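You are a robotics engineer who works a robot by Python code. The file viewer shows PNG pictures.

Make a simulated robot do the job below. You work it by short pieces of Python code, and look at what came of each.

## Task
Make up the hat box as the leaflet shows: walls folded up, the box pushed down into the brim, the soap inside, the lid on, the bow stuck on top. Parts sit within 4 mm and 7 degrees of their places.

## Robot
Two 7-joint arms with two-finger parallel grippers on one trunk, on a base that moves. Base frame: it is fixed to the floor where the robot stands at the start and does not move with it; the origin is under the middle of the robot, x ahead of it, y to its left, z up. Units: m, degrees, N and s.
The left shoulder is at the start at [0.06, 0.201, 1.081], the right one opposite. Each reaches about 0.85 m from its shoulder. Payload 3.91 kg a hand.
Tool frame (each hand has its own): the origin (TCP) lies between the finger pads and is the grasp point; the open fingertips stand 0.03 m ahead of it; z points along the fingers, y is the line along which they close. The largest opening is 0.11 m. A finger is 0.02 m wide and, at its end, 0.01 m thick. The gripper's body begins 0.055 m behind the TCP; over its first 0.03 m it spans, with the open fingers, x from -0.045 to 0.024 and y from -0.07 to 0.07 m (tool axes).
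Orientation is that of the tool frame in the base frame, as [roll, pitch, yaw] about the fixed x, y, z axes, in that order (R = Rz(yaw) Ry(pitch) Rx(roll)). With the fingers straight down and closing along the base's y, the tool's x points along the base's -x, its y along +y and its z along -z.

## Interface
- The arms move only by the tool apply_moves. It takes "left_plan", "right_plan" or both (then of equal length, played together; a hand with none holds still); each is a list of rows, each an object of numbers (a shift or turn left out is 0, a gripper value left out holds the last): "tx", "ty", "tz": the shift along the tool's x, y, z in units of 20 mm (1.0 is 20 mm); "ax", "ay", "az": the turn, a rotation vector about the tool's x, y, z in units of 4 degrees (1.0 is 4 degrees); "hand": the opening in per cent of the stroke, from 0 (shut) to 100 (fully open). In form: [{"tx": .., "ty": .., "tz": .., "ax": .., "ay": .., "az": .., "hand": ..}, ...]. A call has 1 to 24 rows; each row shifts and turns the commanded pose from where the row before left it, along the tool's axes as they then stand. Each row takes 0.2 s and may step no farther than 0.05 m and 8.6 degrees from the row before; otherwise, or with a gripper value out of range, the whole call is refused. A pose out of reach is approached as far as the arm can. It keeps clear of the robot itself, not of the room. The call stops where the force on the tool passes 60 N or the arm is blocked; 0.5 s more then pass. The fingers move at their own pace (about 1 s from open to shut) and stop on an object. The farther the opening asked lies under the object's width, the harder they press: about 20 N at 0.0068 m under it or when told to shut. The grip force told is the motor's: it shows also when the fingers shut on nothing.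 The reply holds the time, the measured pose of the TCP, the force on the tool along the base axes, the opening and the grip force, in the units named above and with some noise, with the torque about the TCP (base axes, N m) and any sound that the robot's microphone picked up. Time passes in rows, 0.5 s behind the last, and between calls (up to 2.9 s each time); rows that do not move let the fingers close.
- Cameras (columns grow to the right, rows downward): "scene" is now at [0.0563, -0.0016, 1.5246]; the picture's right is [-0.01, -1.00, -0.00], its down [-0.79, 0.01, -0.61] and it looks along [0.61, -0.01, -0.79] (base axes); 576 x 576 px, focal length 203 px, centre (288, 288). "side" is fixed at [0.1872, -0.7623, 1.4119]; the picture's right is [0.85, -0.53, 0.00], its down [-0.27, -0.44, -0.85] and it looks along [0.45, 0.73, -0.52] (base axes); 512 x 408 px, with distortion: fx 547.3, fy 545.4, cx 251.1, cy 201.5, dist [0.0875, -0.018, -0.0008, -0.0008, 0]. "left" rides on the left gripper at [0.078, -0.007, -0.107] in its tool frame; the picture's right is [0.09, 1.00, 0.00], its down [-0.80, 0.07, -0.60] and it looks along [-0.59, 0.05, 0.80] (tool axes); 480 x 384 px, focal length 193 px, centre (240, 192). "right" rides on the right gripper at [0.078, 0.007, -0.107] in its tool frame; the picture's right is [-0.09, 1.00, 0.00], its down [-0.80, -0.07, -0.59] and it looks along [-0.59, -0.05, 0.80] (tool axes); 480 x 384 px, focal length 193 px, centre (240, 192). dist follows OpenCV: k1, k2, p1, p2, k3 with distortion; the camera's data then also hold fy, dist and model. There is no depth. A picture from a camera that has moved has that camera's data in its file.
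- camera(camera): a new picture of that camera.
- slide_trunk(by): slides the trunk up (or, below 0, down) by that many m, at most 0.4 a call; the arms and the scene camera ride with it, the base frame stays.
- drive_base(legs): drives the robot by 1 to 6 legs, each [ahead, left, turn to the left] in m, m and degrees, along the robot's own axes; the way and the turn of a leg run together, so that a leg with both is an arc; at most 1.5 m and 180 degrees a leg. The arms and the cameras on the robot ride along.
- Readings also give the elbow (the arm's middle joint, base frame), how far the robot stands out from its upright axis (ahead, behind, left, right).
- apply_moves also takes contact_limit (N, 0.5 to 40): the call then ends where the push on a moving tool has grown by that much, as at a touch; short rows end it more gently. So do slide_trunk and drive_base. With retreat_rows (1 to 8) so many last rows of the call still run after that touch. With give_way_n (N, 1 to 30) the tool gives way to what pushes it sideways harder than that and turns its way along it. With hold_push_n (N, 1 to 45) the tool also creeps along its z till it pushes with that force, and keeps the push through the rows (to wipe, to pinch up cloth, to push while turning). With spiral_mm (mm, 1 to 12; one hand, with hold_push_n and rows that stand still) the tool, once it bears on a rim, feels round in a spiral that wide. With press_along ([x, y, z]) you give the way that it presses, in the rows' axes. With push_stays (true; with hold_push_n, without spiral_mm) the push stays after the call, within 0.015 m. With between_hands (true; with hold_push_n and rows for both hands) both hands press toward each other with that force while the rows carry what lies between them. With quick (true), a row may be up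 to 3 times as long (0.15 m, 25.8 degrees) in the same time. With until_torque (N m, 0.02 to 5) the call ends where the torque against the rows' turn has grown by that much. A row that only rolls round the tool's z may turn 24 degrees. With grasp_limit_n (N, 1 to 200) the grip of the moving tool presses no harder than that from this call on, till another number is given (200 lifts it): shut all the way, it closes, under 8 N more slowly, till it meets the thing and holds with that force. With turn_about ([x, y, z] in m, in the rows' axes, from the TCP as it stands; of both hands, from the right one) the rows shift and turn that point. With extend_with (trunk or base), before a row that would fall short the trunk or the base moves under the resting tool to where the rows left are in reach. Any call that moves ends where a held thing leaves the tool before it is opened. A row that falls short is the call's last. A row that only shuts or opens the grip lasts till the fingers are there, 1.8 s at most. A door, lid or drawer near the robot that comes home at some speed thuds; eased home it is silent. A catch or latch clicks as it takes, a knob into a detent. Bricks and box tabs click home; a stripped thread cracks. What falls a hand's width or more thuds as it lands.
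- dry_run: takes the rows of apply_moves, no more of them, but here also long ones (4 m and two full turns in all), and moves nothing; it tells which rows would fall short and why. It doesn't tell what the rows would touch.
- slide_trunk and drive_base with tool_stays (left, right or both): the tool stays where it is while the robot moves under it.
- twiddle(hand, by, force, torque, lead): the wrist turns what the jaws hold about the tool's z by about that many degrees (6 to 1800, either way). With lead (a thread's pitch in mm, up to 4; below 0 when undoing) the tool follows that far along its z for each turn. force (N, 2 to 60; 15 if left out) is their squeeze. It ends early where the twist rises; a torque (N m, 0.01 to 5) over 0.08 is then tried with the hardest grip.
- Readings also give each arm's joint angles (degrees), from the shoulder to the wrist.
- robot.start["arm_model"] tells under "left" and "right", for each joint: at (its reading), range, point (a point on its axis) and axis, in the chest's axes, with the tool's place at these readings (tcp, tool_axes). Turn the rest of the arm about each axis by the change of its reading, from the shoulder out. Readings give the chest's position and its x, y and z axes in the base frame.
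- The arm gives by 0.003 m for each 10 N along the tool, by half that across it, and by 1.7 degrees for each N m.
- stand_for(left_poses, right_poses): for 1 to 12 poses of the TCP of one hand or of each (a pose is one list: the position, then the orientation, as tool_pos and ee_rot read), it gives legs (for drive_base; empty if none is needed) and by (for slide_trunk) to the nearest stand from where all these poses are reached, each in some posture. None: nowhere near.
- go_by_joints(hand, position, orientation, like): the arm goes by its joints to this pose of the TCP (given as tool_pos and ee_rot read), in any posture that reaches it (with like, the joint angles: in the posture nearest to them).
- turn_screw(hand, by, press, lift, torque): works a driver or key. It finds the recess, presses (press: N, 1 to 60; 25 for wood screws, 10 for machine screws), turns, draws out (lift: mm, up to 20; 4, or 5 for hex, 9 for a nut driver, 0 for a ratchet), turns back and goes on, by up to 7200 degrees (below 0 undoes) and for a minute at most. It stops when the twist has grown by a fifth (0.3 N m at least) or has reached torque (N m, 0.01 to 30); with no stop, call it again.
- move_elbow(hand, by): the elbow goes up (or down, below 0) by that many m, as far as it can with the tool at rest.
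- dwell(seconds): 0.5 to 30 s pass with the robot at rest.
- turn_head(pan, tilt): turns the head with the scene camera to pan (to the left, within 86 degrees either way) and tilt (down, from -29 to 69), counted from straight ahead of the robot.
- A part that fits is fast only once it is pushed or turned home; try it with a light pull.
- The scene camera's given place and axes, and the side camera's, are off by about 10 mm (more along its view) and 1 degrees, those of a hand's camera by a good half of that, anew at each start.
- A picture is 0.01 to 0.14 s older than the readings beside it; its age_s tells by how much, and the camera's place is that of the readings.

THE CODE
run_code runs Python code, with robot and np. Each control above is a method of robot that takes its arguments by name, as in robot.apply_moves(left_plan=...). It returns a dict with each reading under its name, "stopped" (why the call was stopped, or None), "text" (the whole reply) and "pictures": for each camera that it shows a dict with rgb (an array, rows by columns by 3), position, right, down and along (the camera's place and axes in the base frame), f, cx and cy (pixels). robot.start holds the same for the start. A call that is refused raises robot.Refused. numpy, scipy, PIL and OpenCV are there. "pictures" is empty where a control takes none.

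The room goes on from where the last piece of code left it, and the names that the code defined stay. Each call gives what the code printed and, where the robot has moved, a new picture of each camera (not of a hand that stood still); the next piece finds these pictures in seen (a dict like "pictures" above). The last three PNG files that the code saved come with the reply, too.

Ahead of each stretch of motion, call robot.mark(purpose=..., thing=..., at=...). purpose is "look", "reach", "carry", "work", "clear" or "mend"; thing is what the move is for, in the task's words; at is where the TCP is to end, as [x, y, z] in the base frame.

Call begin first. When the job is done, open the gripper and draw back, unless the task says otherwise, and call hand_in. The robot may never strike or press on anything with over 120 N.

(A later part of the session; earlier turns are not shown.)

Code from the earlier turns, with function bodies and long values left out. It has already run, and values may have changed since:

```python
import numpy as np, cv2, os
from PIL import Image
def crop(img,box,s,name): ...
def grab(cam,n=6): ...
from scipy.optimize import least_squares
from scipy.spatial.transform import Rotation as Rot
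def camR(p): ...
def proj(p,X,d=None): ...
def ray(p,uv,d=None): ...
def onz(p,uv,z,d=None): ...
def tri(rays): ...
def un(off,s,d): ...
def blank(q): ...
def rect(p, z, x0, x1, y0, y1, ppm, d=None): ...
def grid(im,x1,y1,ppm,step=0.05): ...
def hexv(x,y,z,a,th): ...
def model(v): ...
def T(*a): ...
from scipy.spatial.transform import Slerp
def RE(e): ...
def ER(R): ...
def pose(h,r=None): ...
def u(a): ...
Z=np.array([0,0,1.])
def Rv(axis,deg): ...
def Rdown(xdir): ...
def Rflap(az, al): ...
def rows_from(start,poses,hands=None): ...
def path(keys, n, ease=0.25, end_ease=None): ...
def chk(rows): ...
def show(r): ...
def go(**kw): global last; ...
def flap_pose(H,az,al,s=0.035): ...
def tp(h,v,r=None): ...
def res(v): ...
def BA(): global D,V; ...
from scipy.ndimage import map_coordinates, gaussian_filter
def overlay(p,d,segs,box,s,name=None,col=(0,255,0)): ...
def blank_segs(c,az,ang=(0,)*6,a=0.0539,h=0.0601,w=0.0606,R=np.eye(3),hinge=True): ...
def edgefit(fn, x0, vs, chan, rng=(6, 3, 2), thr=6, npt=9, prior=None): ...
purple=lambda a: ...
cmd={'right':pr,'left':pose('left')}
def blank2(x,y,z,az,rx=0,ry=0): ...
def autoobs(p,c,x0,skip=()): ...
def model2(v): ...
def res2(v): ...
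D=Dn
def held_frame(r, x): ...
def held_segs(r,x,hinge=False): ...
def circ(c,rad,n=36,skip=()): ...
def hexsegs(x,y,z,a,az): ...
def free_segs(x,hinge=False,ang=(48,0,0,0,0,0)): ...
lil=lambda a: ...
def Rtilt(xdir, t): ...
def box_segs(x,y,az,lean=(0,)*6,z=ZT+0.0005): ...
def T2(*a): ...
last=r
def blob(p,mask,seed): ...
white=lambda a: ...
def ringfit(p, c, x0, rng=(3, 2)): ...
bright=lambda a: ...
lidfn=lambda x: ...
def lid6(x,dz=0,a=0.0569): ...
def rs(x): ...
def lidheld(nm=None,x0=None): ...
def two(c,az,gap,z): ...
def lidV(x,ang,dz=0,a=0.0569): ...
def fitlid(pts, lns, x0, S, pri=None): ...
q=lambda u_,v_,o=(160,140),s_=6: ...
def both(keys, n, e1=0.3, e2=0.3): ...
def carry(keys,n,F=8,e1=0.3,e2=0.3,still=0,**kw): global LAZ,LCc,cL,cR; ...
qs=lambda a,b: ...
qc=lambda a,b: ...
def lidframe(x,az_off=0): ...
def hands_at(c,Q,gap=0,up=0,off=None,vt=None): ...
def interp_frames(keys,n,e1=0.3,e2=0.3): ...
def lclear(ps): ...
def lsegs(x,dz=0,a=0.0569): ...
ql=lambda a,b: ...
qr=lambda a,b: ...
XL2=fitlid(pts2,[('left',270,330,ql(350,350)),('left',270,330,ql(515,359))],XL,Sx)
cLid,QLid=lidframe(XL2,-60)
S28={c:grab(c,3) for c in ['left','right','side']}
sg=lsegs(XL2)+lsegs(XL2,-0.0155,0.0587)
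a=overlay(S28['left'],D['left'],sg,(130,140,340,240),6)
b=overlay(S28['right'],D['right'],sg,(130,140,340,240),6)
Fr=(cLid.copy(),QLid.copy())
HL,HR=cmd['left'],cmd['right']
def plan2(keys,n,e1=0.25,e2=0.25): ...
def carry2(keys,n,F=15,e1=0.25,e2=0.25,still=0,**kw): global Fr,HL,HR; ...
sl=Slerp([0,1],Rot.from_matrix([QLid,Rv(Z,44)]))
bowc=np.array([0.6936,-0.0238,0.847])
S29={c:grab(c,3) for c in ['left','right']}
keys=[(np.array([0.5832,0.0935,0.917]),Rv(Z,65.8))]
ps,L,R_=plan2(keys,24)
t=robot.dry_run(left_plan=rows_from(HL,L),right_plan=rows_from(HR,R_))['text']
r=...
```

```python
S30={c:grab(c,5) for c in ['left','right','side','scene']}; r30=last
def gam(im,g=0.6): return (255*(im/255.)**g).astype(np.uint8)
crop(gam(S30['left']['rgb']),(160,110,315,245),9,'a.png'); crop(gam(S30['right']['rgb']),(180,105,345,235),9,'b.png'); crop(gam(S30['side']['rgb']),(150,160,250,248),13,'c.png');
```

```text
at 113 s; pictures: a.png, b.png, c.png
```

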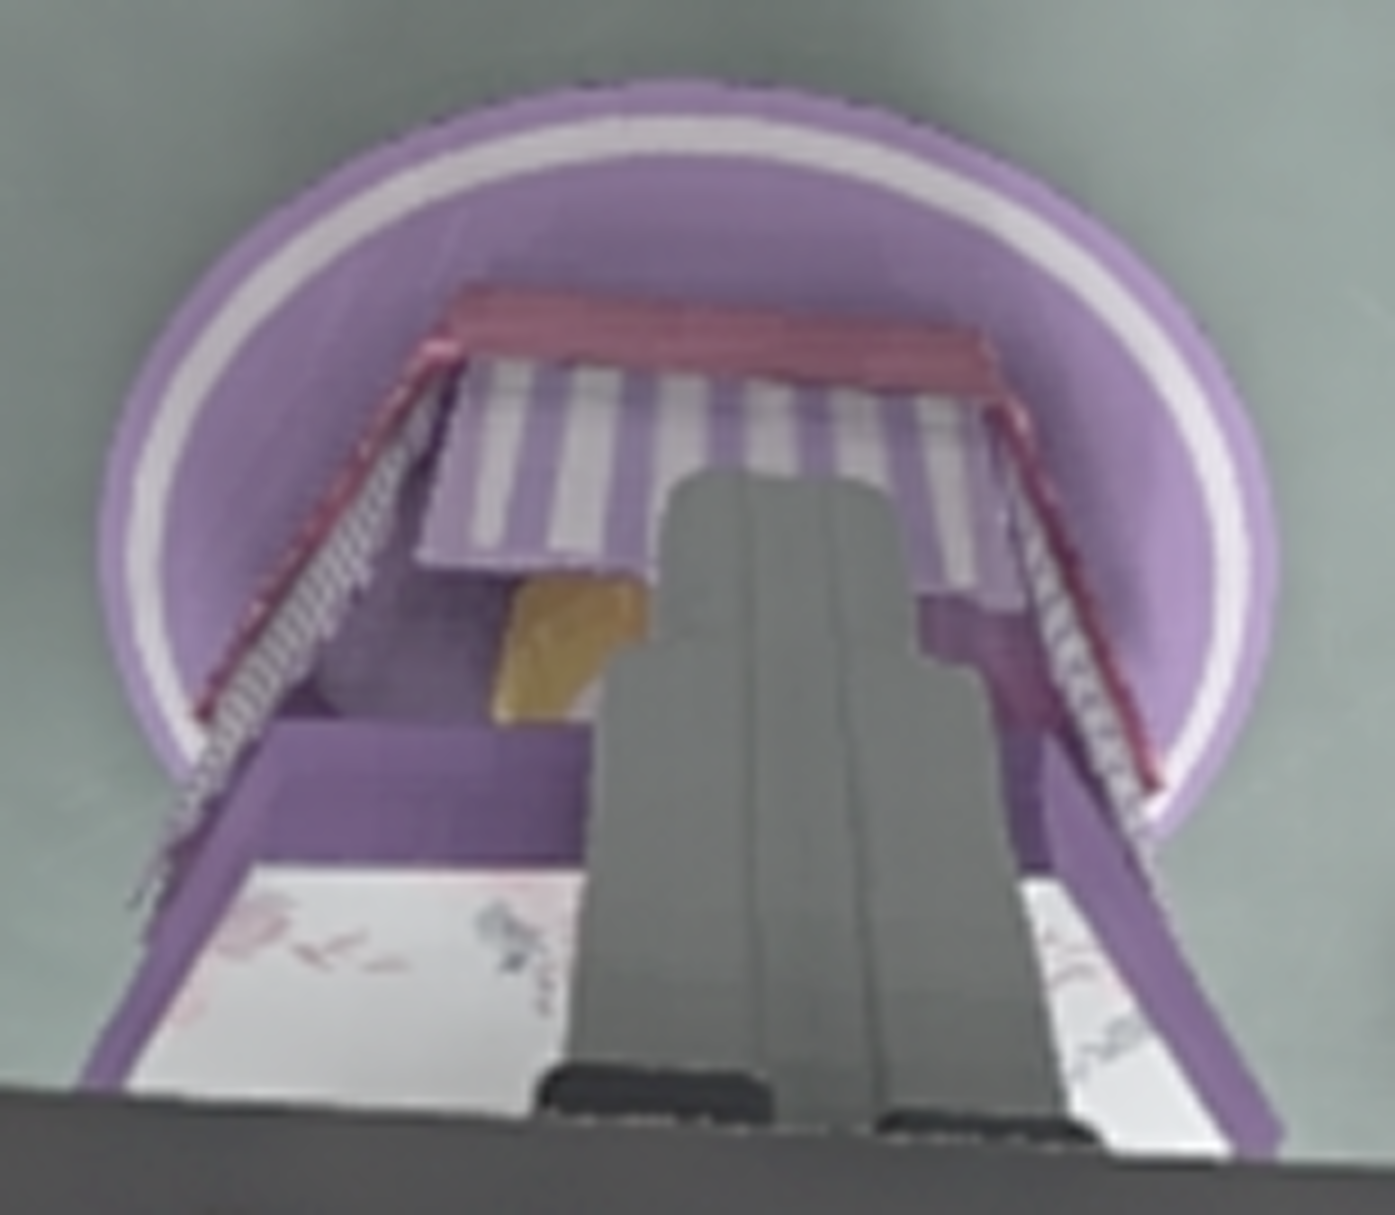

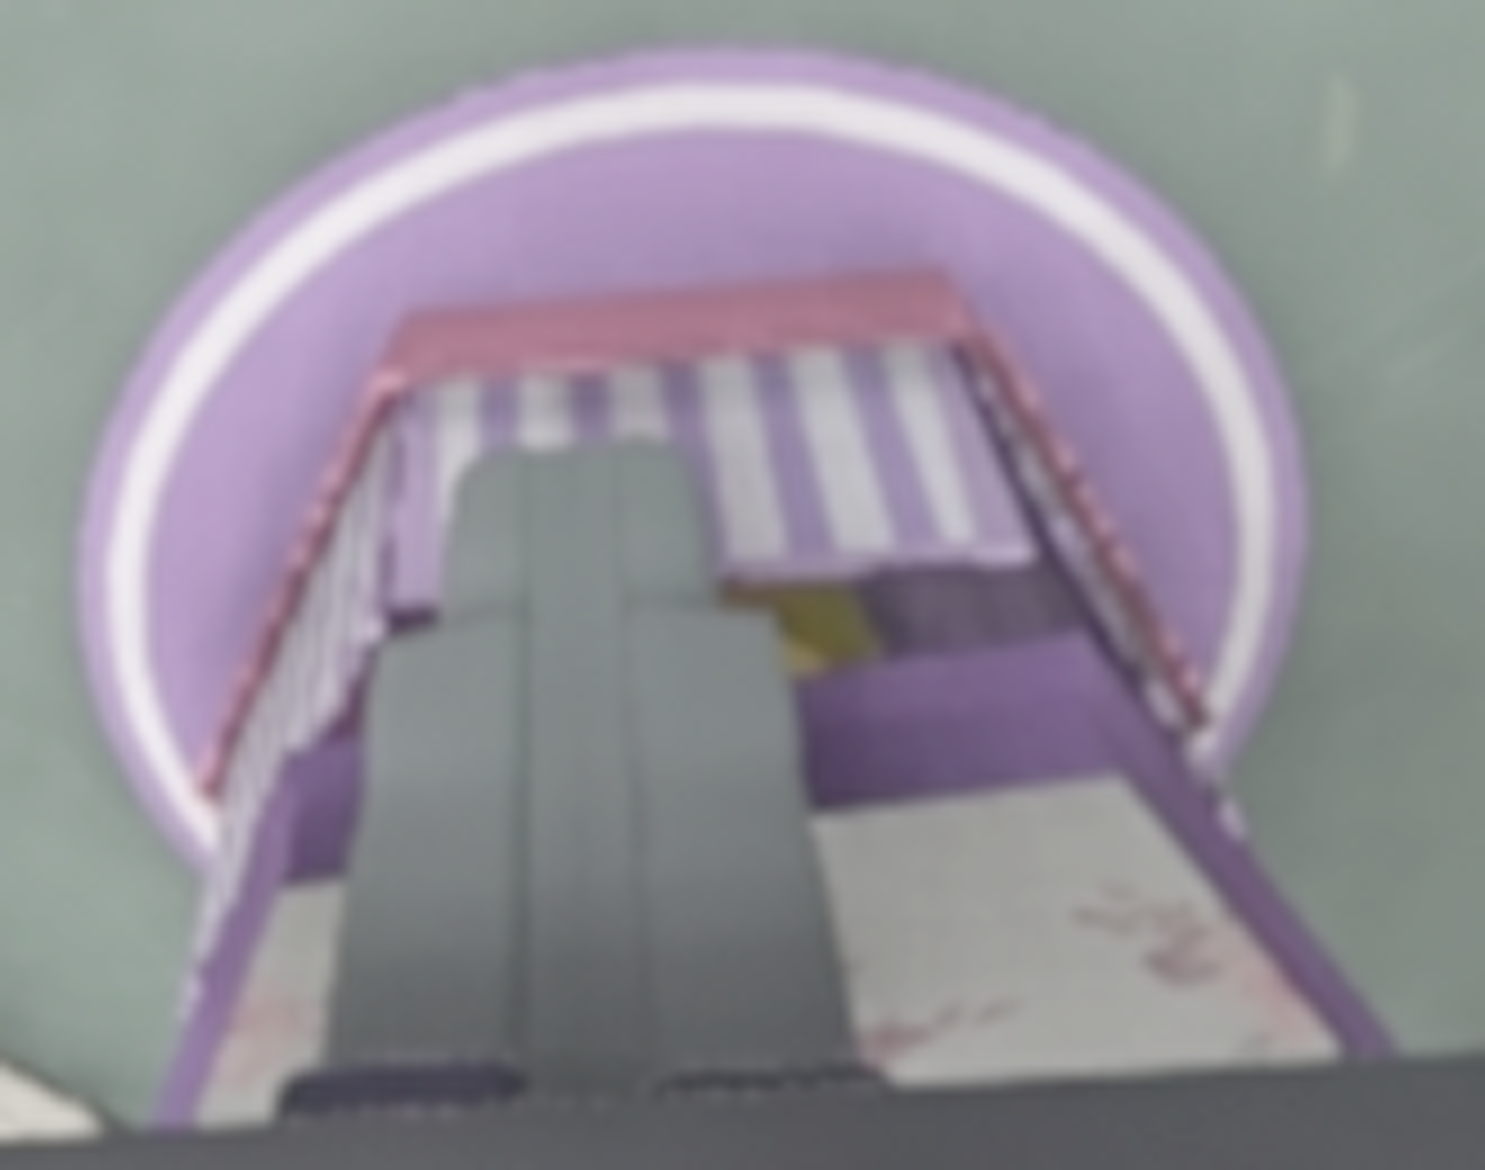

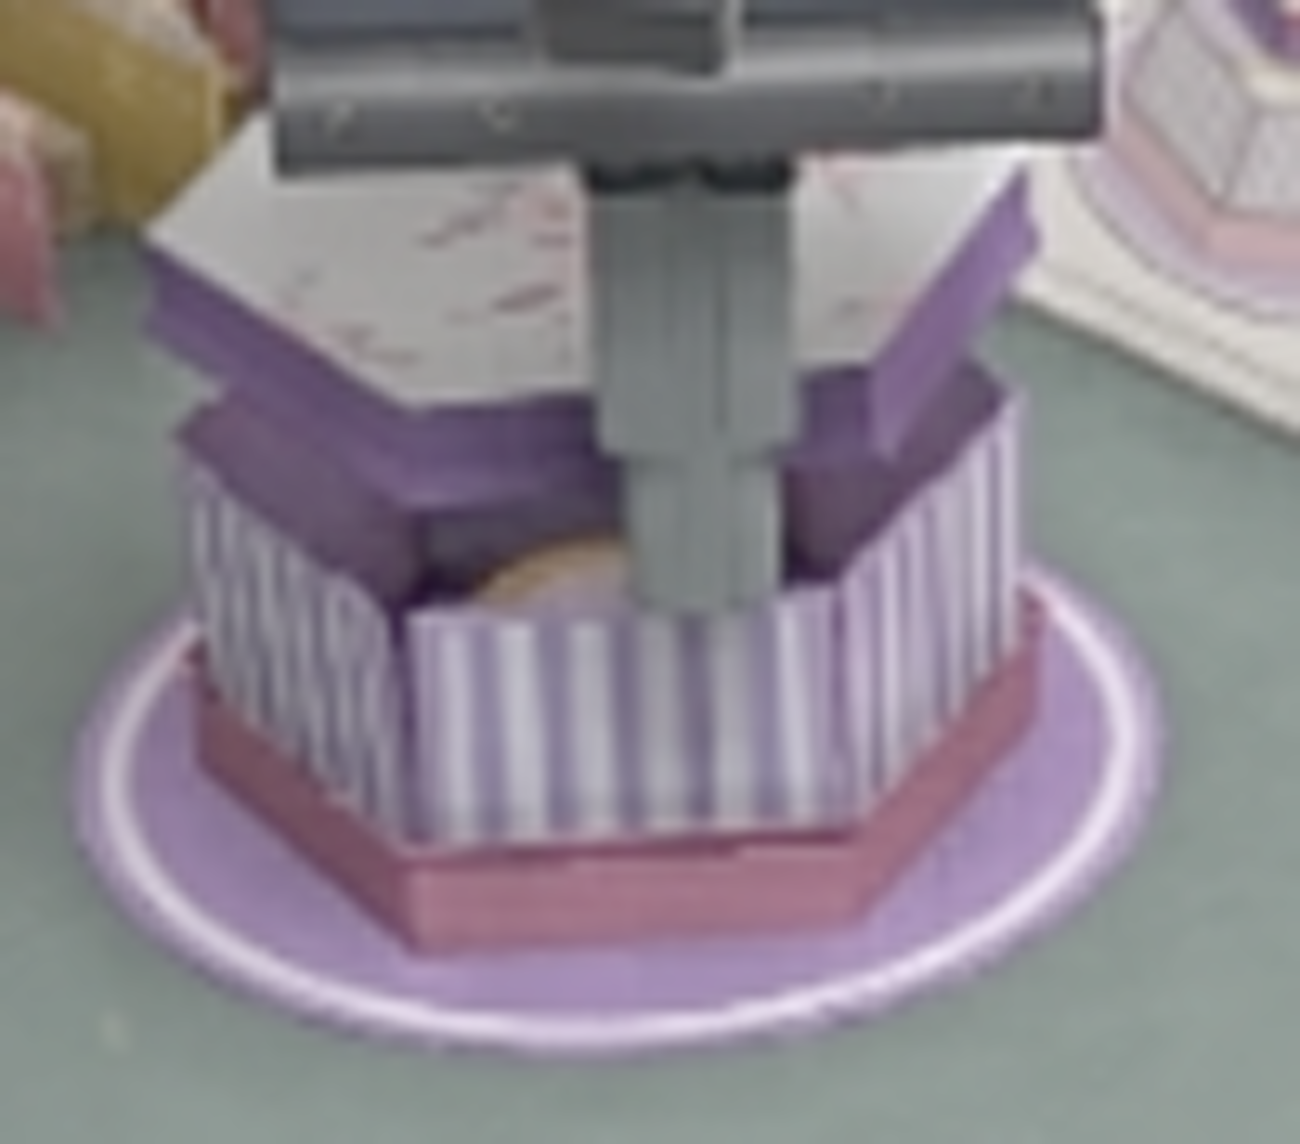

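```python
BXc=np.array([0.5834,0.0933,0.0]); BAZ=65.8
def ringpts(p,c,x0=(0.5834,0.0933)):
    # centre line of the white ring, as pixels
    g=gaussian_filter(p['rgb'][...,1].astype(float),0.5); out=[]
    for a in range(0,360,6):
        rr_=np.linspace(0.071,0.0835,51); X=np.array([x0[0],x0[1],0.8205])+np.outer(rr_,u(a)); uv=proj(p,X,D[c])-0.5
        if uv.min()<2 or uv[:,0].max()>g.shape[1]-3 or uv[:,1].max()>(225 if c!='side' else 400): continue
        pr=map_coordinates(g,[uv[:,1],uv[:,0]],order=3); lo=max(pr[:4].mean(),pr[-3:].min()); hi=pr.max()
        b=map_coordinates(p['rgb'][...,2].astype(float)-p['rgb'][...,1],[uv[:4,1],uv[:4,0]],order=1).mean()
        if hi-lo<22 or b<18: continue
        w=np.clip(pr-(lo+0.4*(hi-lo)),0,None); j=np.nonzero(w)[0]
        if np.any(np.diff(j)>1): continue
        out.append((a,(uv*w[:,None]).sum(0)/w.sum()+0.5))
    return out
def boxpt(kind,ang,v):
    if kind=='O': return BXc+Z*0.8205+0.056/np.cos(np.pi/6)*u(BAZ+ang)
    if kind=='T': return BXc+Z*v[19]+v[20]/np.cos(np.pi/6)*u(BAZ+ang)
    if kind=='W':
        k,sd=ang; n=u(BAZ+60*k); return BXc+Z*v[12]+n*v[6+k]+np.cross(Z,n)*sd*0.0303
    if kind=='L': return lidV(v[:6],ang,0,v[13])
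    if kind=='M': return lidV(v[:6],ang,-v[14],v[15])
def jointfit(S,pts,lns,x0,verbose=True):
    cs=[c for c in ('left','right','side','scene') if any(p[0]==c for p in pts)]; RP={c:ringpts(S[c],c) for c in cs if c!='scene'}
    v0=np.r_[x0,[0.0562]*6,0.8795,0.0569,0.0155,0.0587,0.078,0,0,0.8403,0.059,np.zeros(6*len(cs))]
    def rs(v):
        Dd={c:D[c]+v[21+6*i:27+6*i] for i,c in enumerate(cs)}; o=[]
        for c,kind,ang,uv in pts: o+=list((proj(S[c],boxpt(kind,ang,v),Dd[c])[0]-uv)/0.45)
        for c,kind,a1,a2,uv in lns:
            a,b=proj(S[c],np.array([boxpt(kind,a1,v),boxpt(kind,a2,v)]),Dd[c]); t=(b-a)/np.linalg.norm(b-a); w=uv-a; o.append((t[0]*w[1]-t[1]*w[0])/0.4)
        for c in RP:
            for a,uv in RP[c]:
                X=onz(S[c],uv,0.8205,Dd[c]); o.append((np.linalg.norm((X-BXc)[:2])-v[16])/0.0006)
        o+=list((v[6:12]-0.0562)/0.002)+[(v[12]-0.8795)/0.002,(v[13]-0.0569)/0.0003,(v[14]-0.0155)/0.001,(v[15]-0.0587)/0.001,v[17],v[18]]
        for i,c in enumerate(cs): o+=list(v[21+6*i:24+6*i]/0.002)+list(v[24+6*i:27+6*i]/0.006)
        return np.array(o)
    s=least_squares(rs,v0,loss='soft_l1',x_scale='jac'); v=s.x; sd=np.sqrt(np.diag(np.linalg.pinv(s.jac.T@s.jac)))
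    print('rms',round(float(np.sqrt(np.mean(s.fun**2))),2),{c:len(RP[c]) for c in RP})
    print('lid',np.round(v[:6],4),'sd',np.round(sd[:6],4)); print('walls',np.round(v[6:12],4),'top',round(v[12],4),'lid dims',np.round(v[13:17],4),'collar',np.round(v[19:21],4))
    for i,c in enumerate(cs): print(c,np.round(v[21+6*i:24+6*i]*1000,1),np.round(np.degrees(v[24+6*i:27+6*i]),2))
    if verbose: print([(p[0][0],p[1],p[2],np.round(s.fun[2*i:2*i+2]*0.45,1).tolist()) for i,p in enumerate(pts) if np.abs(s.fun[2*i:2*i+2]).max()>2])
    return v,{c:D[c]+v[21+6*i:27+6*i] for i,c in enumerate(cs)}
ql=lambda a,b:q(a,b,(160,110),9); qr=lambda a,b:q(a,b,(180,105),9); qs=lambda a,b:q(a,b,(150,160),13)
pts=[('left','O',30,ql(468,287)),('left','O',-30,ql(980,328)),('left','T',30,ql(425,343)),('left','T',-30,ql(1022,402)),('left','T',90,ql(195,720)),('left','T',-90,ql(1168,790)),
('left','W',(0,1),ql(417,560)),('left','W',(0,-1),ql(1023,608)),('left','L',30,ql(255,865)),('left','L',-30,ql(1058,880)),('left','M',30,ql(272,720)),('left','M',-30,ql(1045,735)),('left','M',-90,ql(1285,1135)),
('right','O',210,qr(405,315)),('right','O',150,qr(942,268)),('right','T',210,qr(375,378)),('right','T',150,qr(985,325)),('right','T',270,qr(200,795)),('right','T',90,qr(1212,722)),
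('right','W',(3,-1),qr(1037,556)),('right','W',(3,1),qr(388,604)),('right','W',(4,-1),qr(378,635)),('right','W',(2,-1),qr(1240,830)),
('right','L',150,qr(1122,773)),('right','L',210,qr(282,888)),('right','M',150,qr(1085,628)),('right','M',210,qr(288,760)),
('side','L',90,qs(145,240)),('side','L',150,qs(405,408)),('side','L',210,qs(868,365)),('side','L',270,qs(1028,165)),('side','M',90,qs(140,328)),('side','M',150,qs(410,510)),('side','M',210,qs(890,460)),('side','M',270,qs(1042,245)),
('side','O',150,qs(420,955)),('side','O',210,qs(858,920)),('side','O',90,qs(198,770)),('side','O',270,qs(1035,715)),('side','W',(3,-1),qs(412,612)),('side','W',(3,1),qs(838,583)),('side','W',(2,-1),qs(178,440)),('side','W',(4,1),qs(1015,400))]
lns=[('left','L',30,90,ql(128,1088)),('left','L',-30,-90,ql(1228,1150)),('left','M',30,90,ql(78,1085)),('right','L',150,90,qr(1343,1053)),('right','L',210,270,qr(195,1122)),('right','M',150,90,qr(1400,1048)),('right','M',210,270,qr(148,1125))]
v30,D30=jointfit(S30,pts,lns,[0.5832,0.0935,0.917,67,0,0])
# wall tops from the earlier free views
def wallfn(x): 
    return [(BXc+Z*x[6]+u(BAZ+60*k)*x[k]-np.cross(Z,u(BAZ+60*k))*0.0303,BXc+Z*x[6]+u(BAZ+60*k)*x[k]+np.cross(Z,u(BAZ+60*k))*0.0303) for k in range(6)]
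overlay(S29['left'],D['left'],wallfn(np.r_[v30[6:12],v30[12]]),(0,0,220,210),5,'a.png');
```

```text
rms 1.87 {'left': 34, 'right': 35, 'side': 38}
lid [ 0.5828  0.0925  0.918  70.4222  0.9998 -0.6728] sd [3.000e-04 3.000e-04 4.000e-04 1.879e-01 3.414e-01 3.072e-01]
walls [0.0569 0.0562 0.054  0.0555 0.0544 0.0562] top 0.8798 lid dims [0.057  0.0155 0.0588 0.0782] collar [0.8411 0.0585]
left [-1.  1.  3.] [ 0.1   0.12 -0.08]
right [ 0.7  1.1 -1. ] [ 0.05  0.07 -0.1 ]
side [-0.  -0.2  0.1] [-0.01 -0.04  0.15]
[('l', 'T', -30, [-0.9, -0.4]), ('r', 'W', (4, -1), [0.1, -1.2]), ('r', 'W', (2, -1), [3.1, 11.5]), ('r', 'M', 210, [-0.5, -1.1]), ('s', 'L', 270, [-0.0, -0.9]), ('s', 'W', (2, -1), [1.0, 0.1])]
at 113 s; pictures: a.png
```

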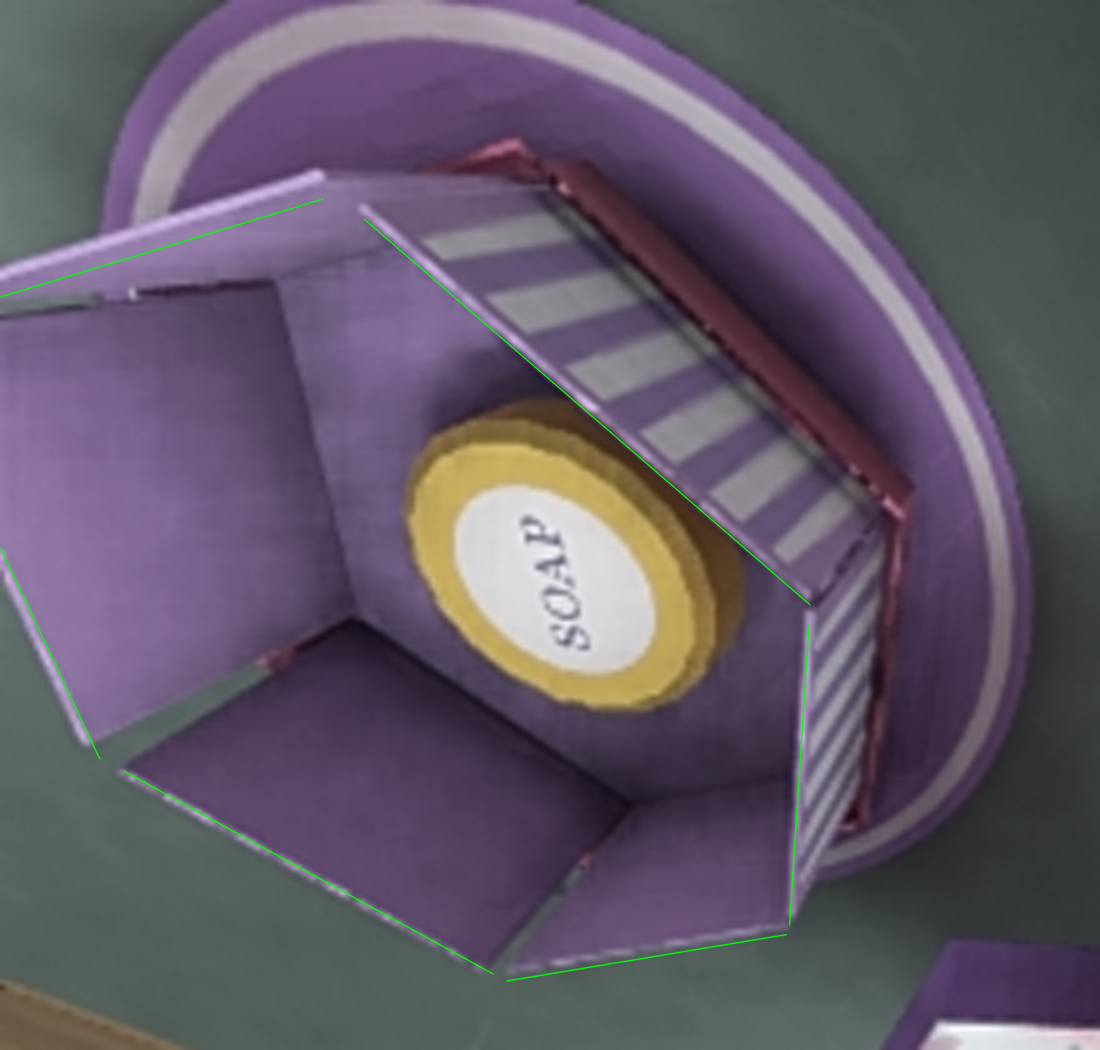

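```python
def shift2(dL,dR,n,F=15,still=1,e1=0.35,e2=0.35,**kw):
    global HL,HR
    L=path([HL,(HL[0]+dL,HL[1])],n,e1,e2); R_=path([HR,(HR[0]+dR,HR[1])],n,e1,e2); L+=[L[-1]]*still; R_+=[R_[-1]]*still
    p0=pose('left')[0],pose('right')[0]
    r=go(left_plan=rows_from(HL,L),right_plan=rows_from(HR,R_),hold_push_n=F,between_hands=True,**kw); HL,HR=L[-1],R_[-1]
    print('asked',np.round(dL*1000,1),np.round(dR*1000,1),'got',np.round((pose('left')[0]-p0[0])*1000,1),np.round((pose('right')[0]-p0[1])*1000,1)); return r
def corr(x,tgt,yaw=65.8):
    d=np.r_[tgt[:2]-x[:2],tgt[2]-x[2]]; w=np.radians([-x[4],-x[5],yaw-x[3]]); a=0.0588*u(x[3])
    return d+np.cross(w,a),d-np.cross(w,a)
dL,dR=corr(v30[:6],np.array([0.5837,0.0938,0.910]),66.2)
r=shift2(dL,dR,7)
S31={c:grab(c,5) for c in ['left','right','side']}; r31=last
crop(gam(S31['left']['rgb']),(160,110,315,245),9,'a.png'); crop(gam(S31['right']['rgb']),(180,105,345,235),9,'b.png'); crop(gam(S31['side']['rgb']),(150,160,250,248),13,'c.png');
```

```text
left [0.621, 0.1555, 0.9132] [-180.0, 5.0, 66.0] F [6.5, 15.0, -0.1] open 0.0002 grip 15.9
right [0.5626, 0.0283, 0.9132] [179.5, 4.8, -114.3] F [-7.2, -15.4, -0.1] open 0.0002 grip 6.7
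t 114.6 stopped None
asked [ 5.  -0.2 -9.2] [-3.2  2.7 -6.8] got [ 3.7  1.  -9.3] [-2.8  4.  -6.8]
at 115 s; pictures: scene, right, left, side, a.png, b.png, c.png
```

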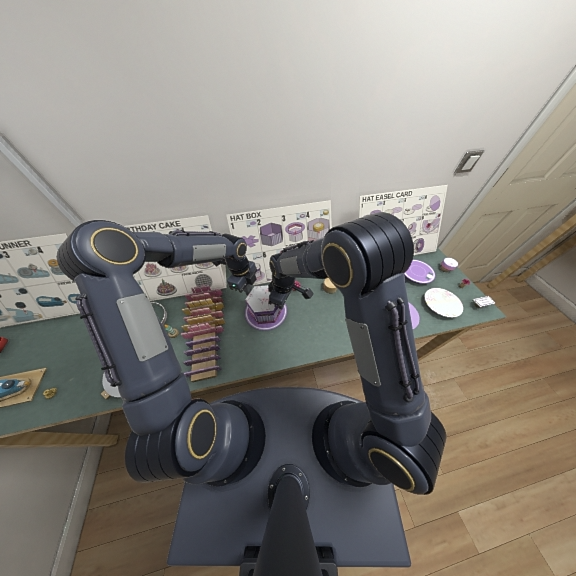

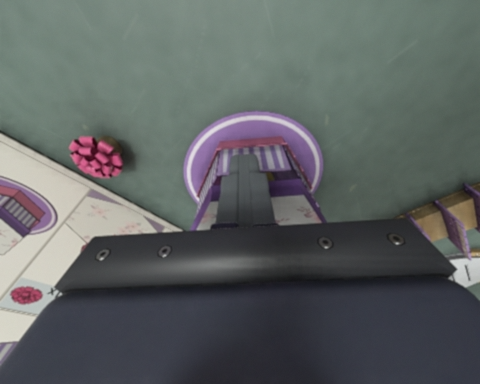

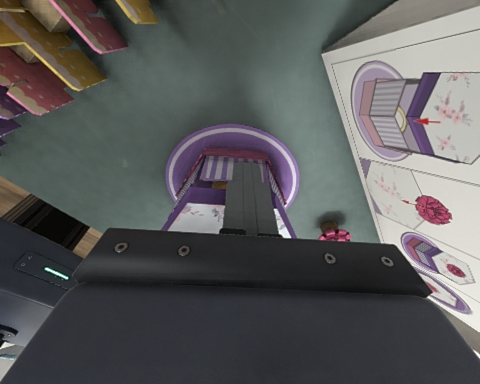

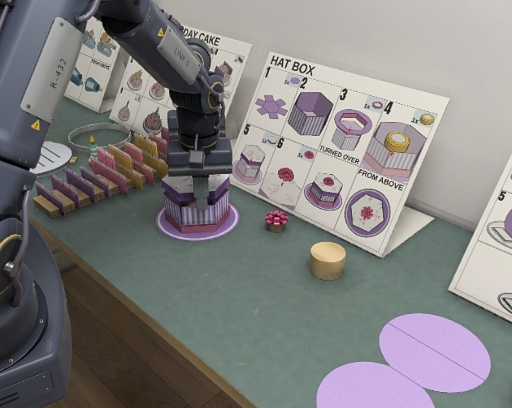

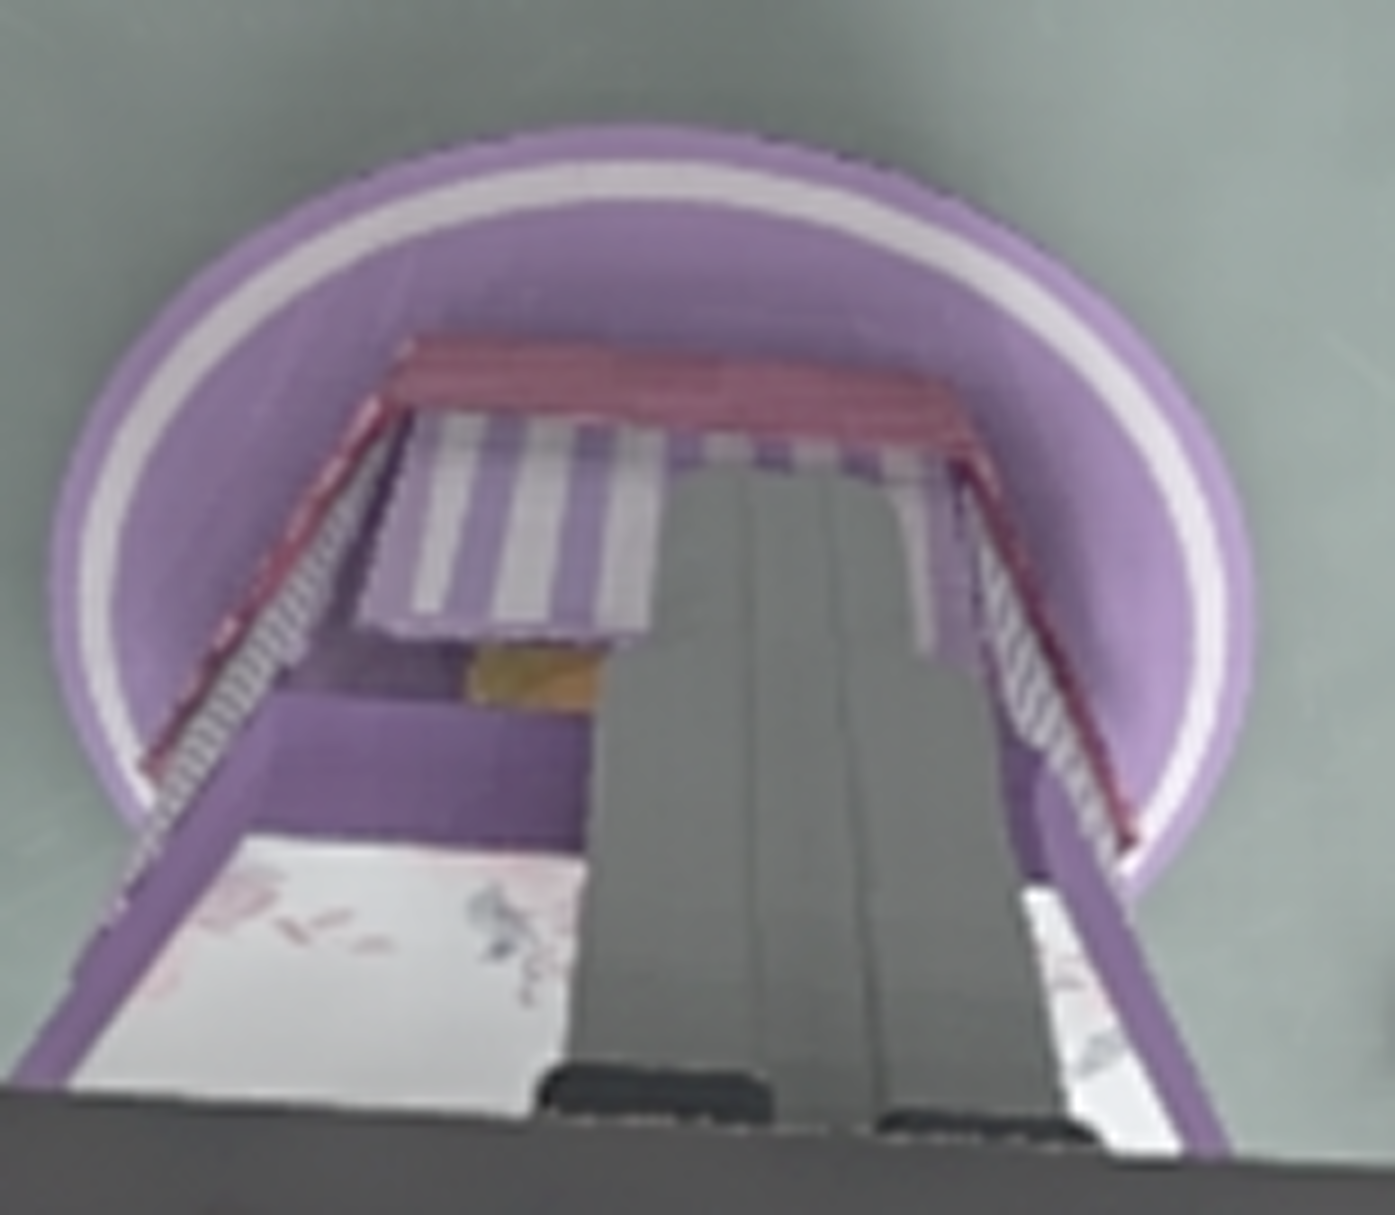

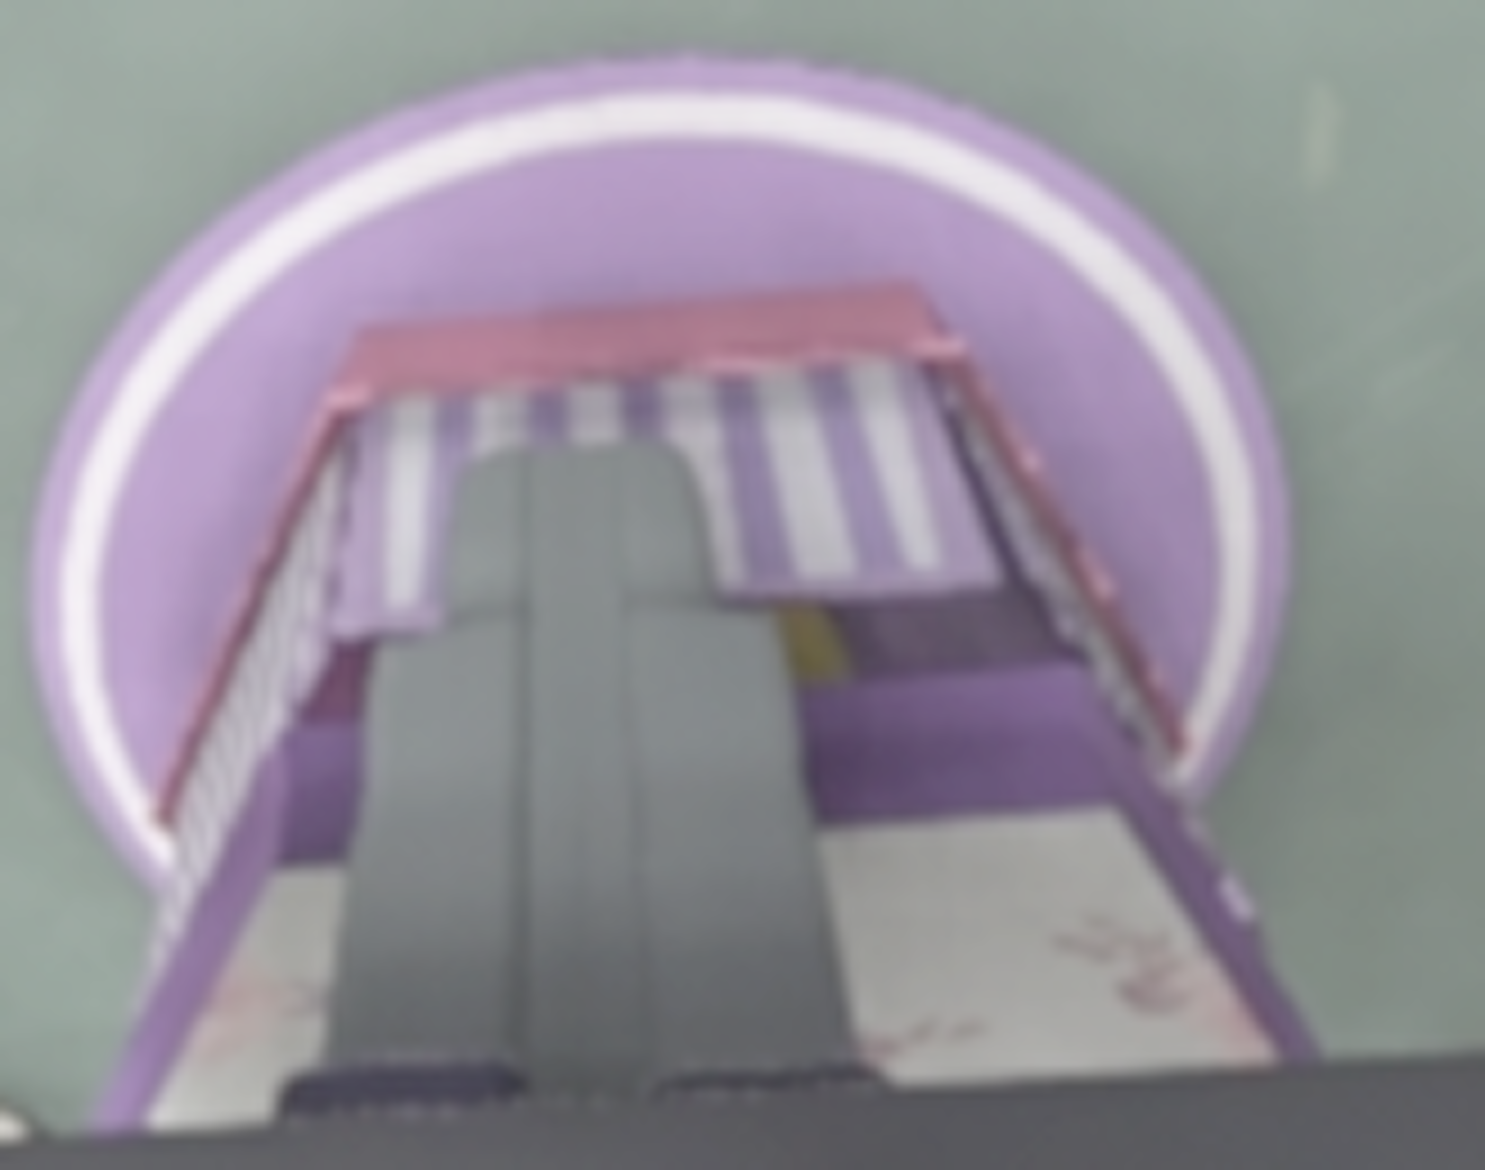

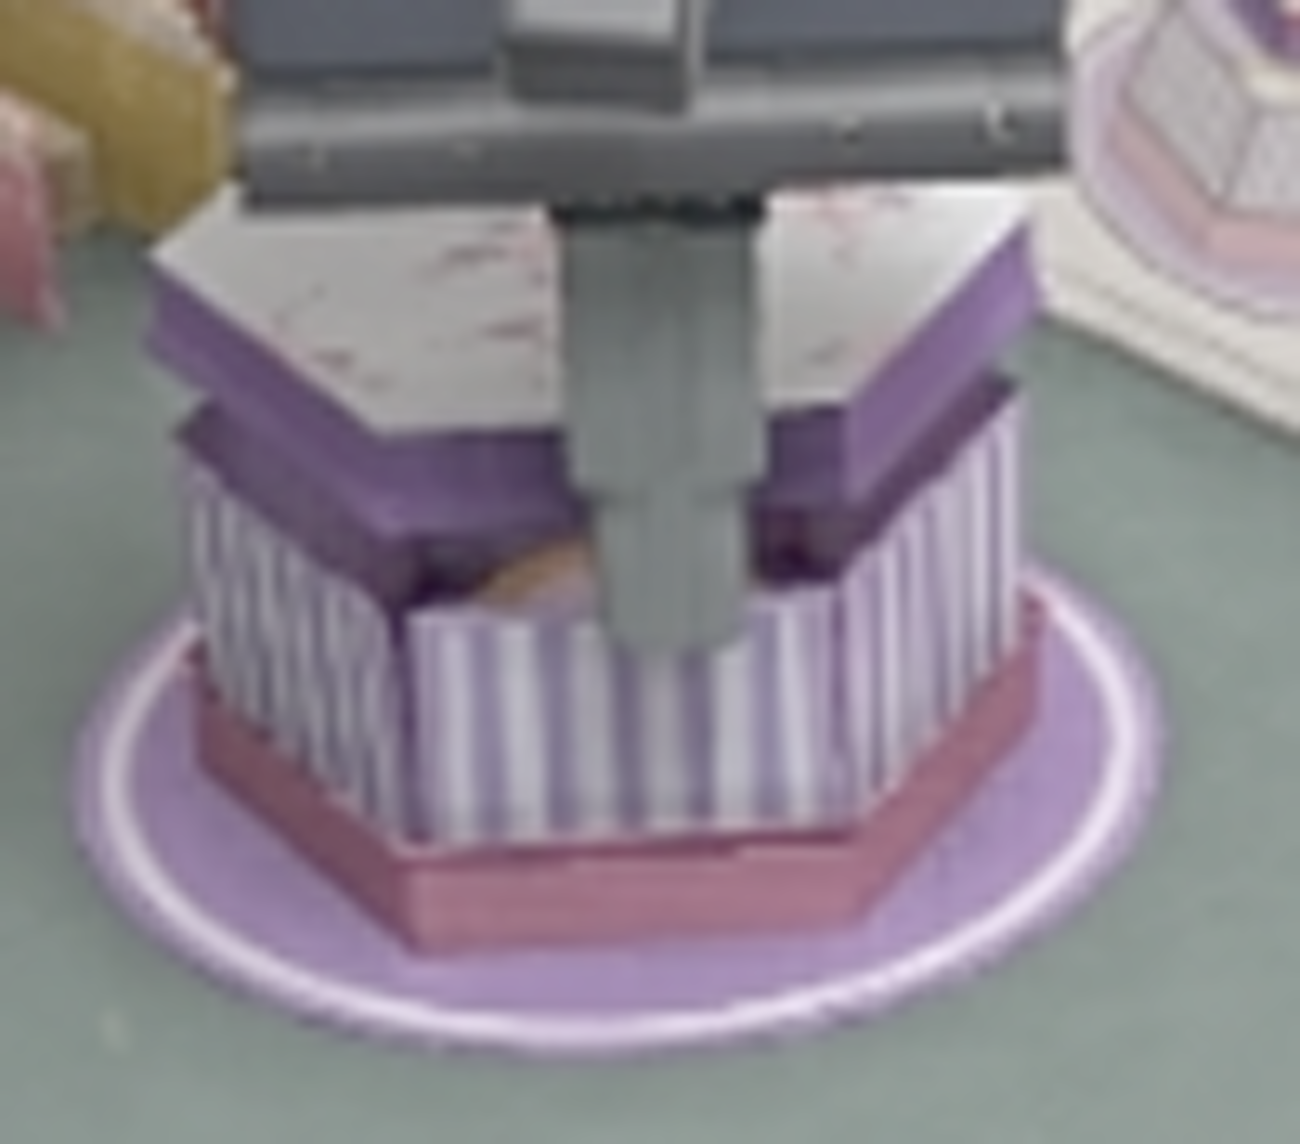

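```python
pts=[('left','O',30,ql(415,336)),('left','O',-30,ql(945,381)),('left','T',30,ql(372,397)),('left','T',-30,ql(980,455)),('left','T',90,ql(140,775)),('left','T',-90,ql(1140,846)),
('left','W',(0,1),ql(356,626)),('left','L',30,ql(245,835)),('left','L',-30,ql(1052,888)),('left','M',30,ql(270,692)),
('right','O',210,qr(360,329)),('right','O',150,qr(918,281)),('right','T',210,qr(328,397)),('right','T',150,qr(965,342)),('right','T',270,qr(157,826)),('right','T',90,qr(1192,750)),
('right','W',(3,-1),qr(1005,582)),('right','W',(3,1),qr(335,634)),
('right','L',150,qr(1112,806)),('right','L',210,qr(272,872)),('right','M',150,qr(1080,662)),('right','M',210,qr(280,730)),
('side','L',90,qs(150,260)),('side','L',150,qs(380,436)),('side','L',210,qs(845,404)),('side','L',270,qs(1032,212)),('side','M',90,qs(145,350)),('side','M',150,qs(380,540)),('side','M',210,qs(858,505)),('side','M',270,qs(1045,300)),
('side','O',150,qs(420,955)),('side','O',210,qs(858,920)),('side','O',90,qs(198,770)),('side','O',270,qs(1035,715)),('side','W',(3,-1),qs(412,612)),('side','W',(3,1),qs(838,583)),('side','W',(2,-1),qs(178,440)),('side','W',(4,1),qs(1015,400))]
lns=[('left','L',30,90,ql(68,1085)),('left','L',-30,-90,ql(1183,1150)),('left','M',30,90,ql(8,1080)),('left','M',-30,-90,ql(1232,1150)),('left','M',30,-30,ql(585,714)),('right','L',150,90,qr(1283,1058)),('right','L',210,270,qr(147,1125)),('right','M',150,90,qr(1326,1055)),('right','M',210,270,qr(88,1128))]
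v31,D31=jointfit(S31,pts,lns,[0.5837,0.0945,0.91,66.5,0,0])
print((pose('left')[0]+pose('right')[0])/2)
```

```text
rms 0.52 {'left': 34, 'right': 34, 'side': 38}
lid [ 0.5843  0.0953  0.91   66.182   0.1499 -0.1066] sd [2.000e-04 3.000e-04 4.000e-04 1.778e-01 3.352e-01 3.021e-01]
walls [0.0574 0.0562 0.056  0.0556 0.0548 0.0562] top 0.8801 lid dims [0.057  0.0158 0.0587 0.0782] collar [0.8414 0.0585]
left [-1.5  1.5  2. ] [ 0.07  0.01 -0.06]
right [-0.5  1.4 -1.1] [ 0.1   0.07 -0.12]
side [-0.1 -0.4  0.3] [-0.02 -0.03  0.18]
[('r', 'T', 270, [-1.0, -0.4])]
[0.5918 0.0919 0.9132]
at 115 s; pictures: none, as the robot has not moved
```

```python
d=np.array([-0.0008,-0.0012,-0.010])
r=shift2(d,d,8,e1=0.2,e2=0.3); print(r['left_wrist_force'],r['right_wrist_force'])
print('lid est',v31[:3]+(pose('left')[0]+pose('right')[0])/2-(pose('left',r31)[0]+pose('right',r31)[0])/2)
S32={c:grab(c,5) for c in ['left','right','side']}; r32=last
crop(gam(S32['left']['rgb']),(160,110,315,245),9,'a.png'); crop(gam(S32['right']['rgb']),(180,105,345,235),9,'b.png'); crop(gam(S32['side']['rgb']),(150,160,250,248),13,'c.png');
```

```text
left [0.6214, 0.154, 0.9035] [-180.0, 5.0, 66.0] F [7.4, 14.8, 1.1] open 0.0002 grip 15.7
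right [0.5616, 0.0264, 0.9032] [179.7, 4.8, -114.4] F [-7.0, -14.7, -0.4] open 0.0002 grip 6.4
t 116.7 stopped None
asked [ -0.8  -1.2 -10. ] [ -0.8  -1.2 -10. ] got [ 0.4 -1.5 -9.7] [ -1.   -1.9 -10. ]
[7.4, 14.8, 1.1] [-7.0, -14.7, -0.4]
lid est [0.58402106 0.09360733 0.90016032]
at 117 s; pictures: scene, right, left, side, a.png, b.png, c.png
```

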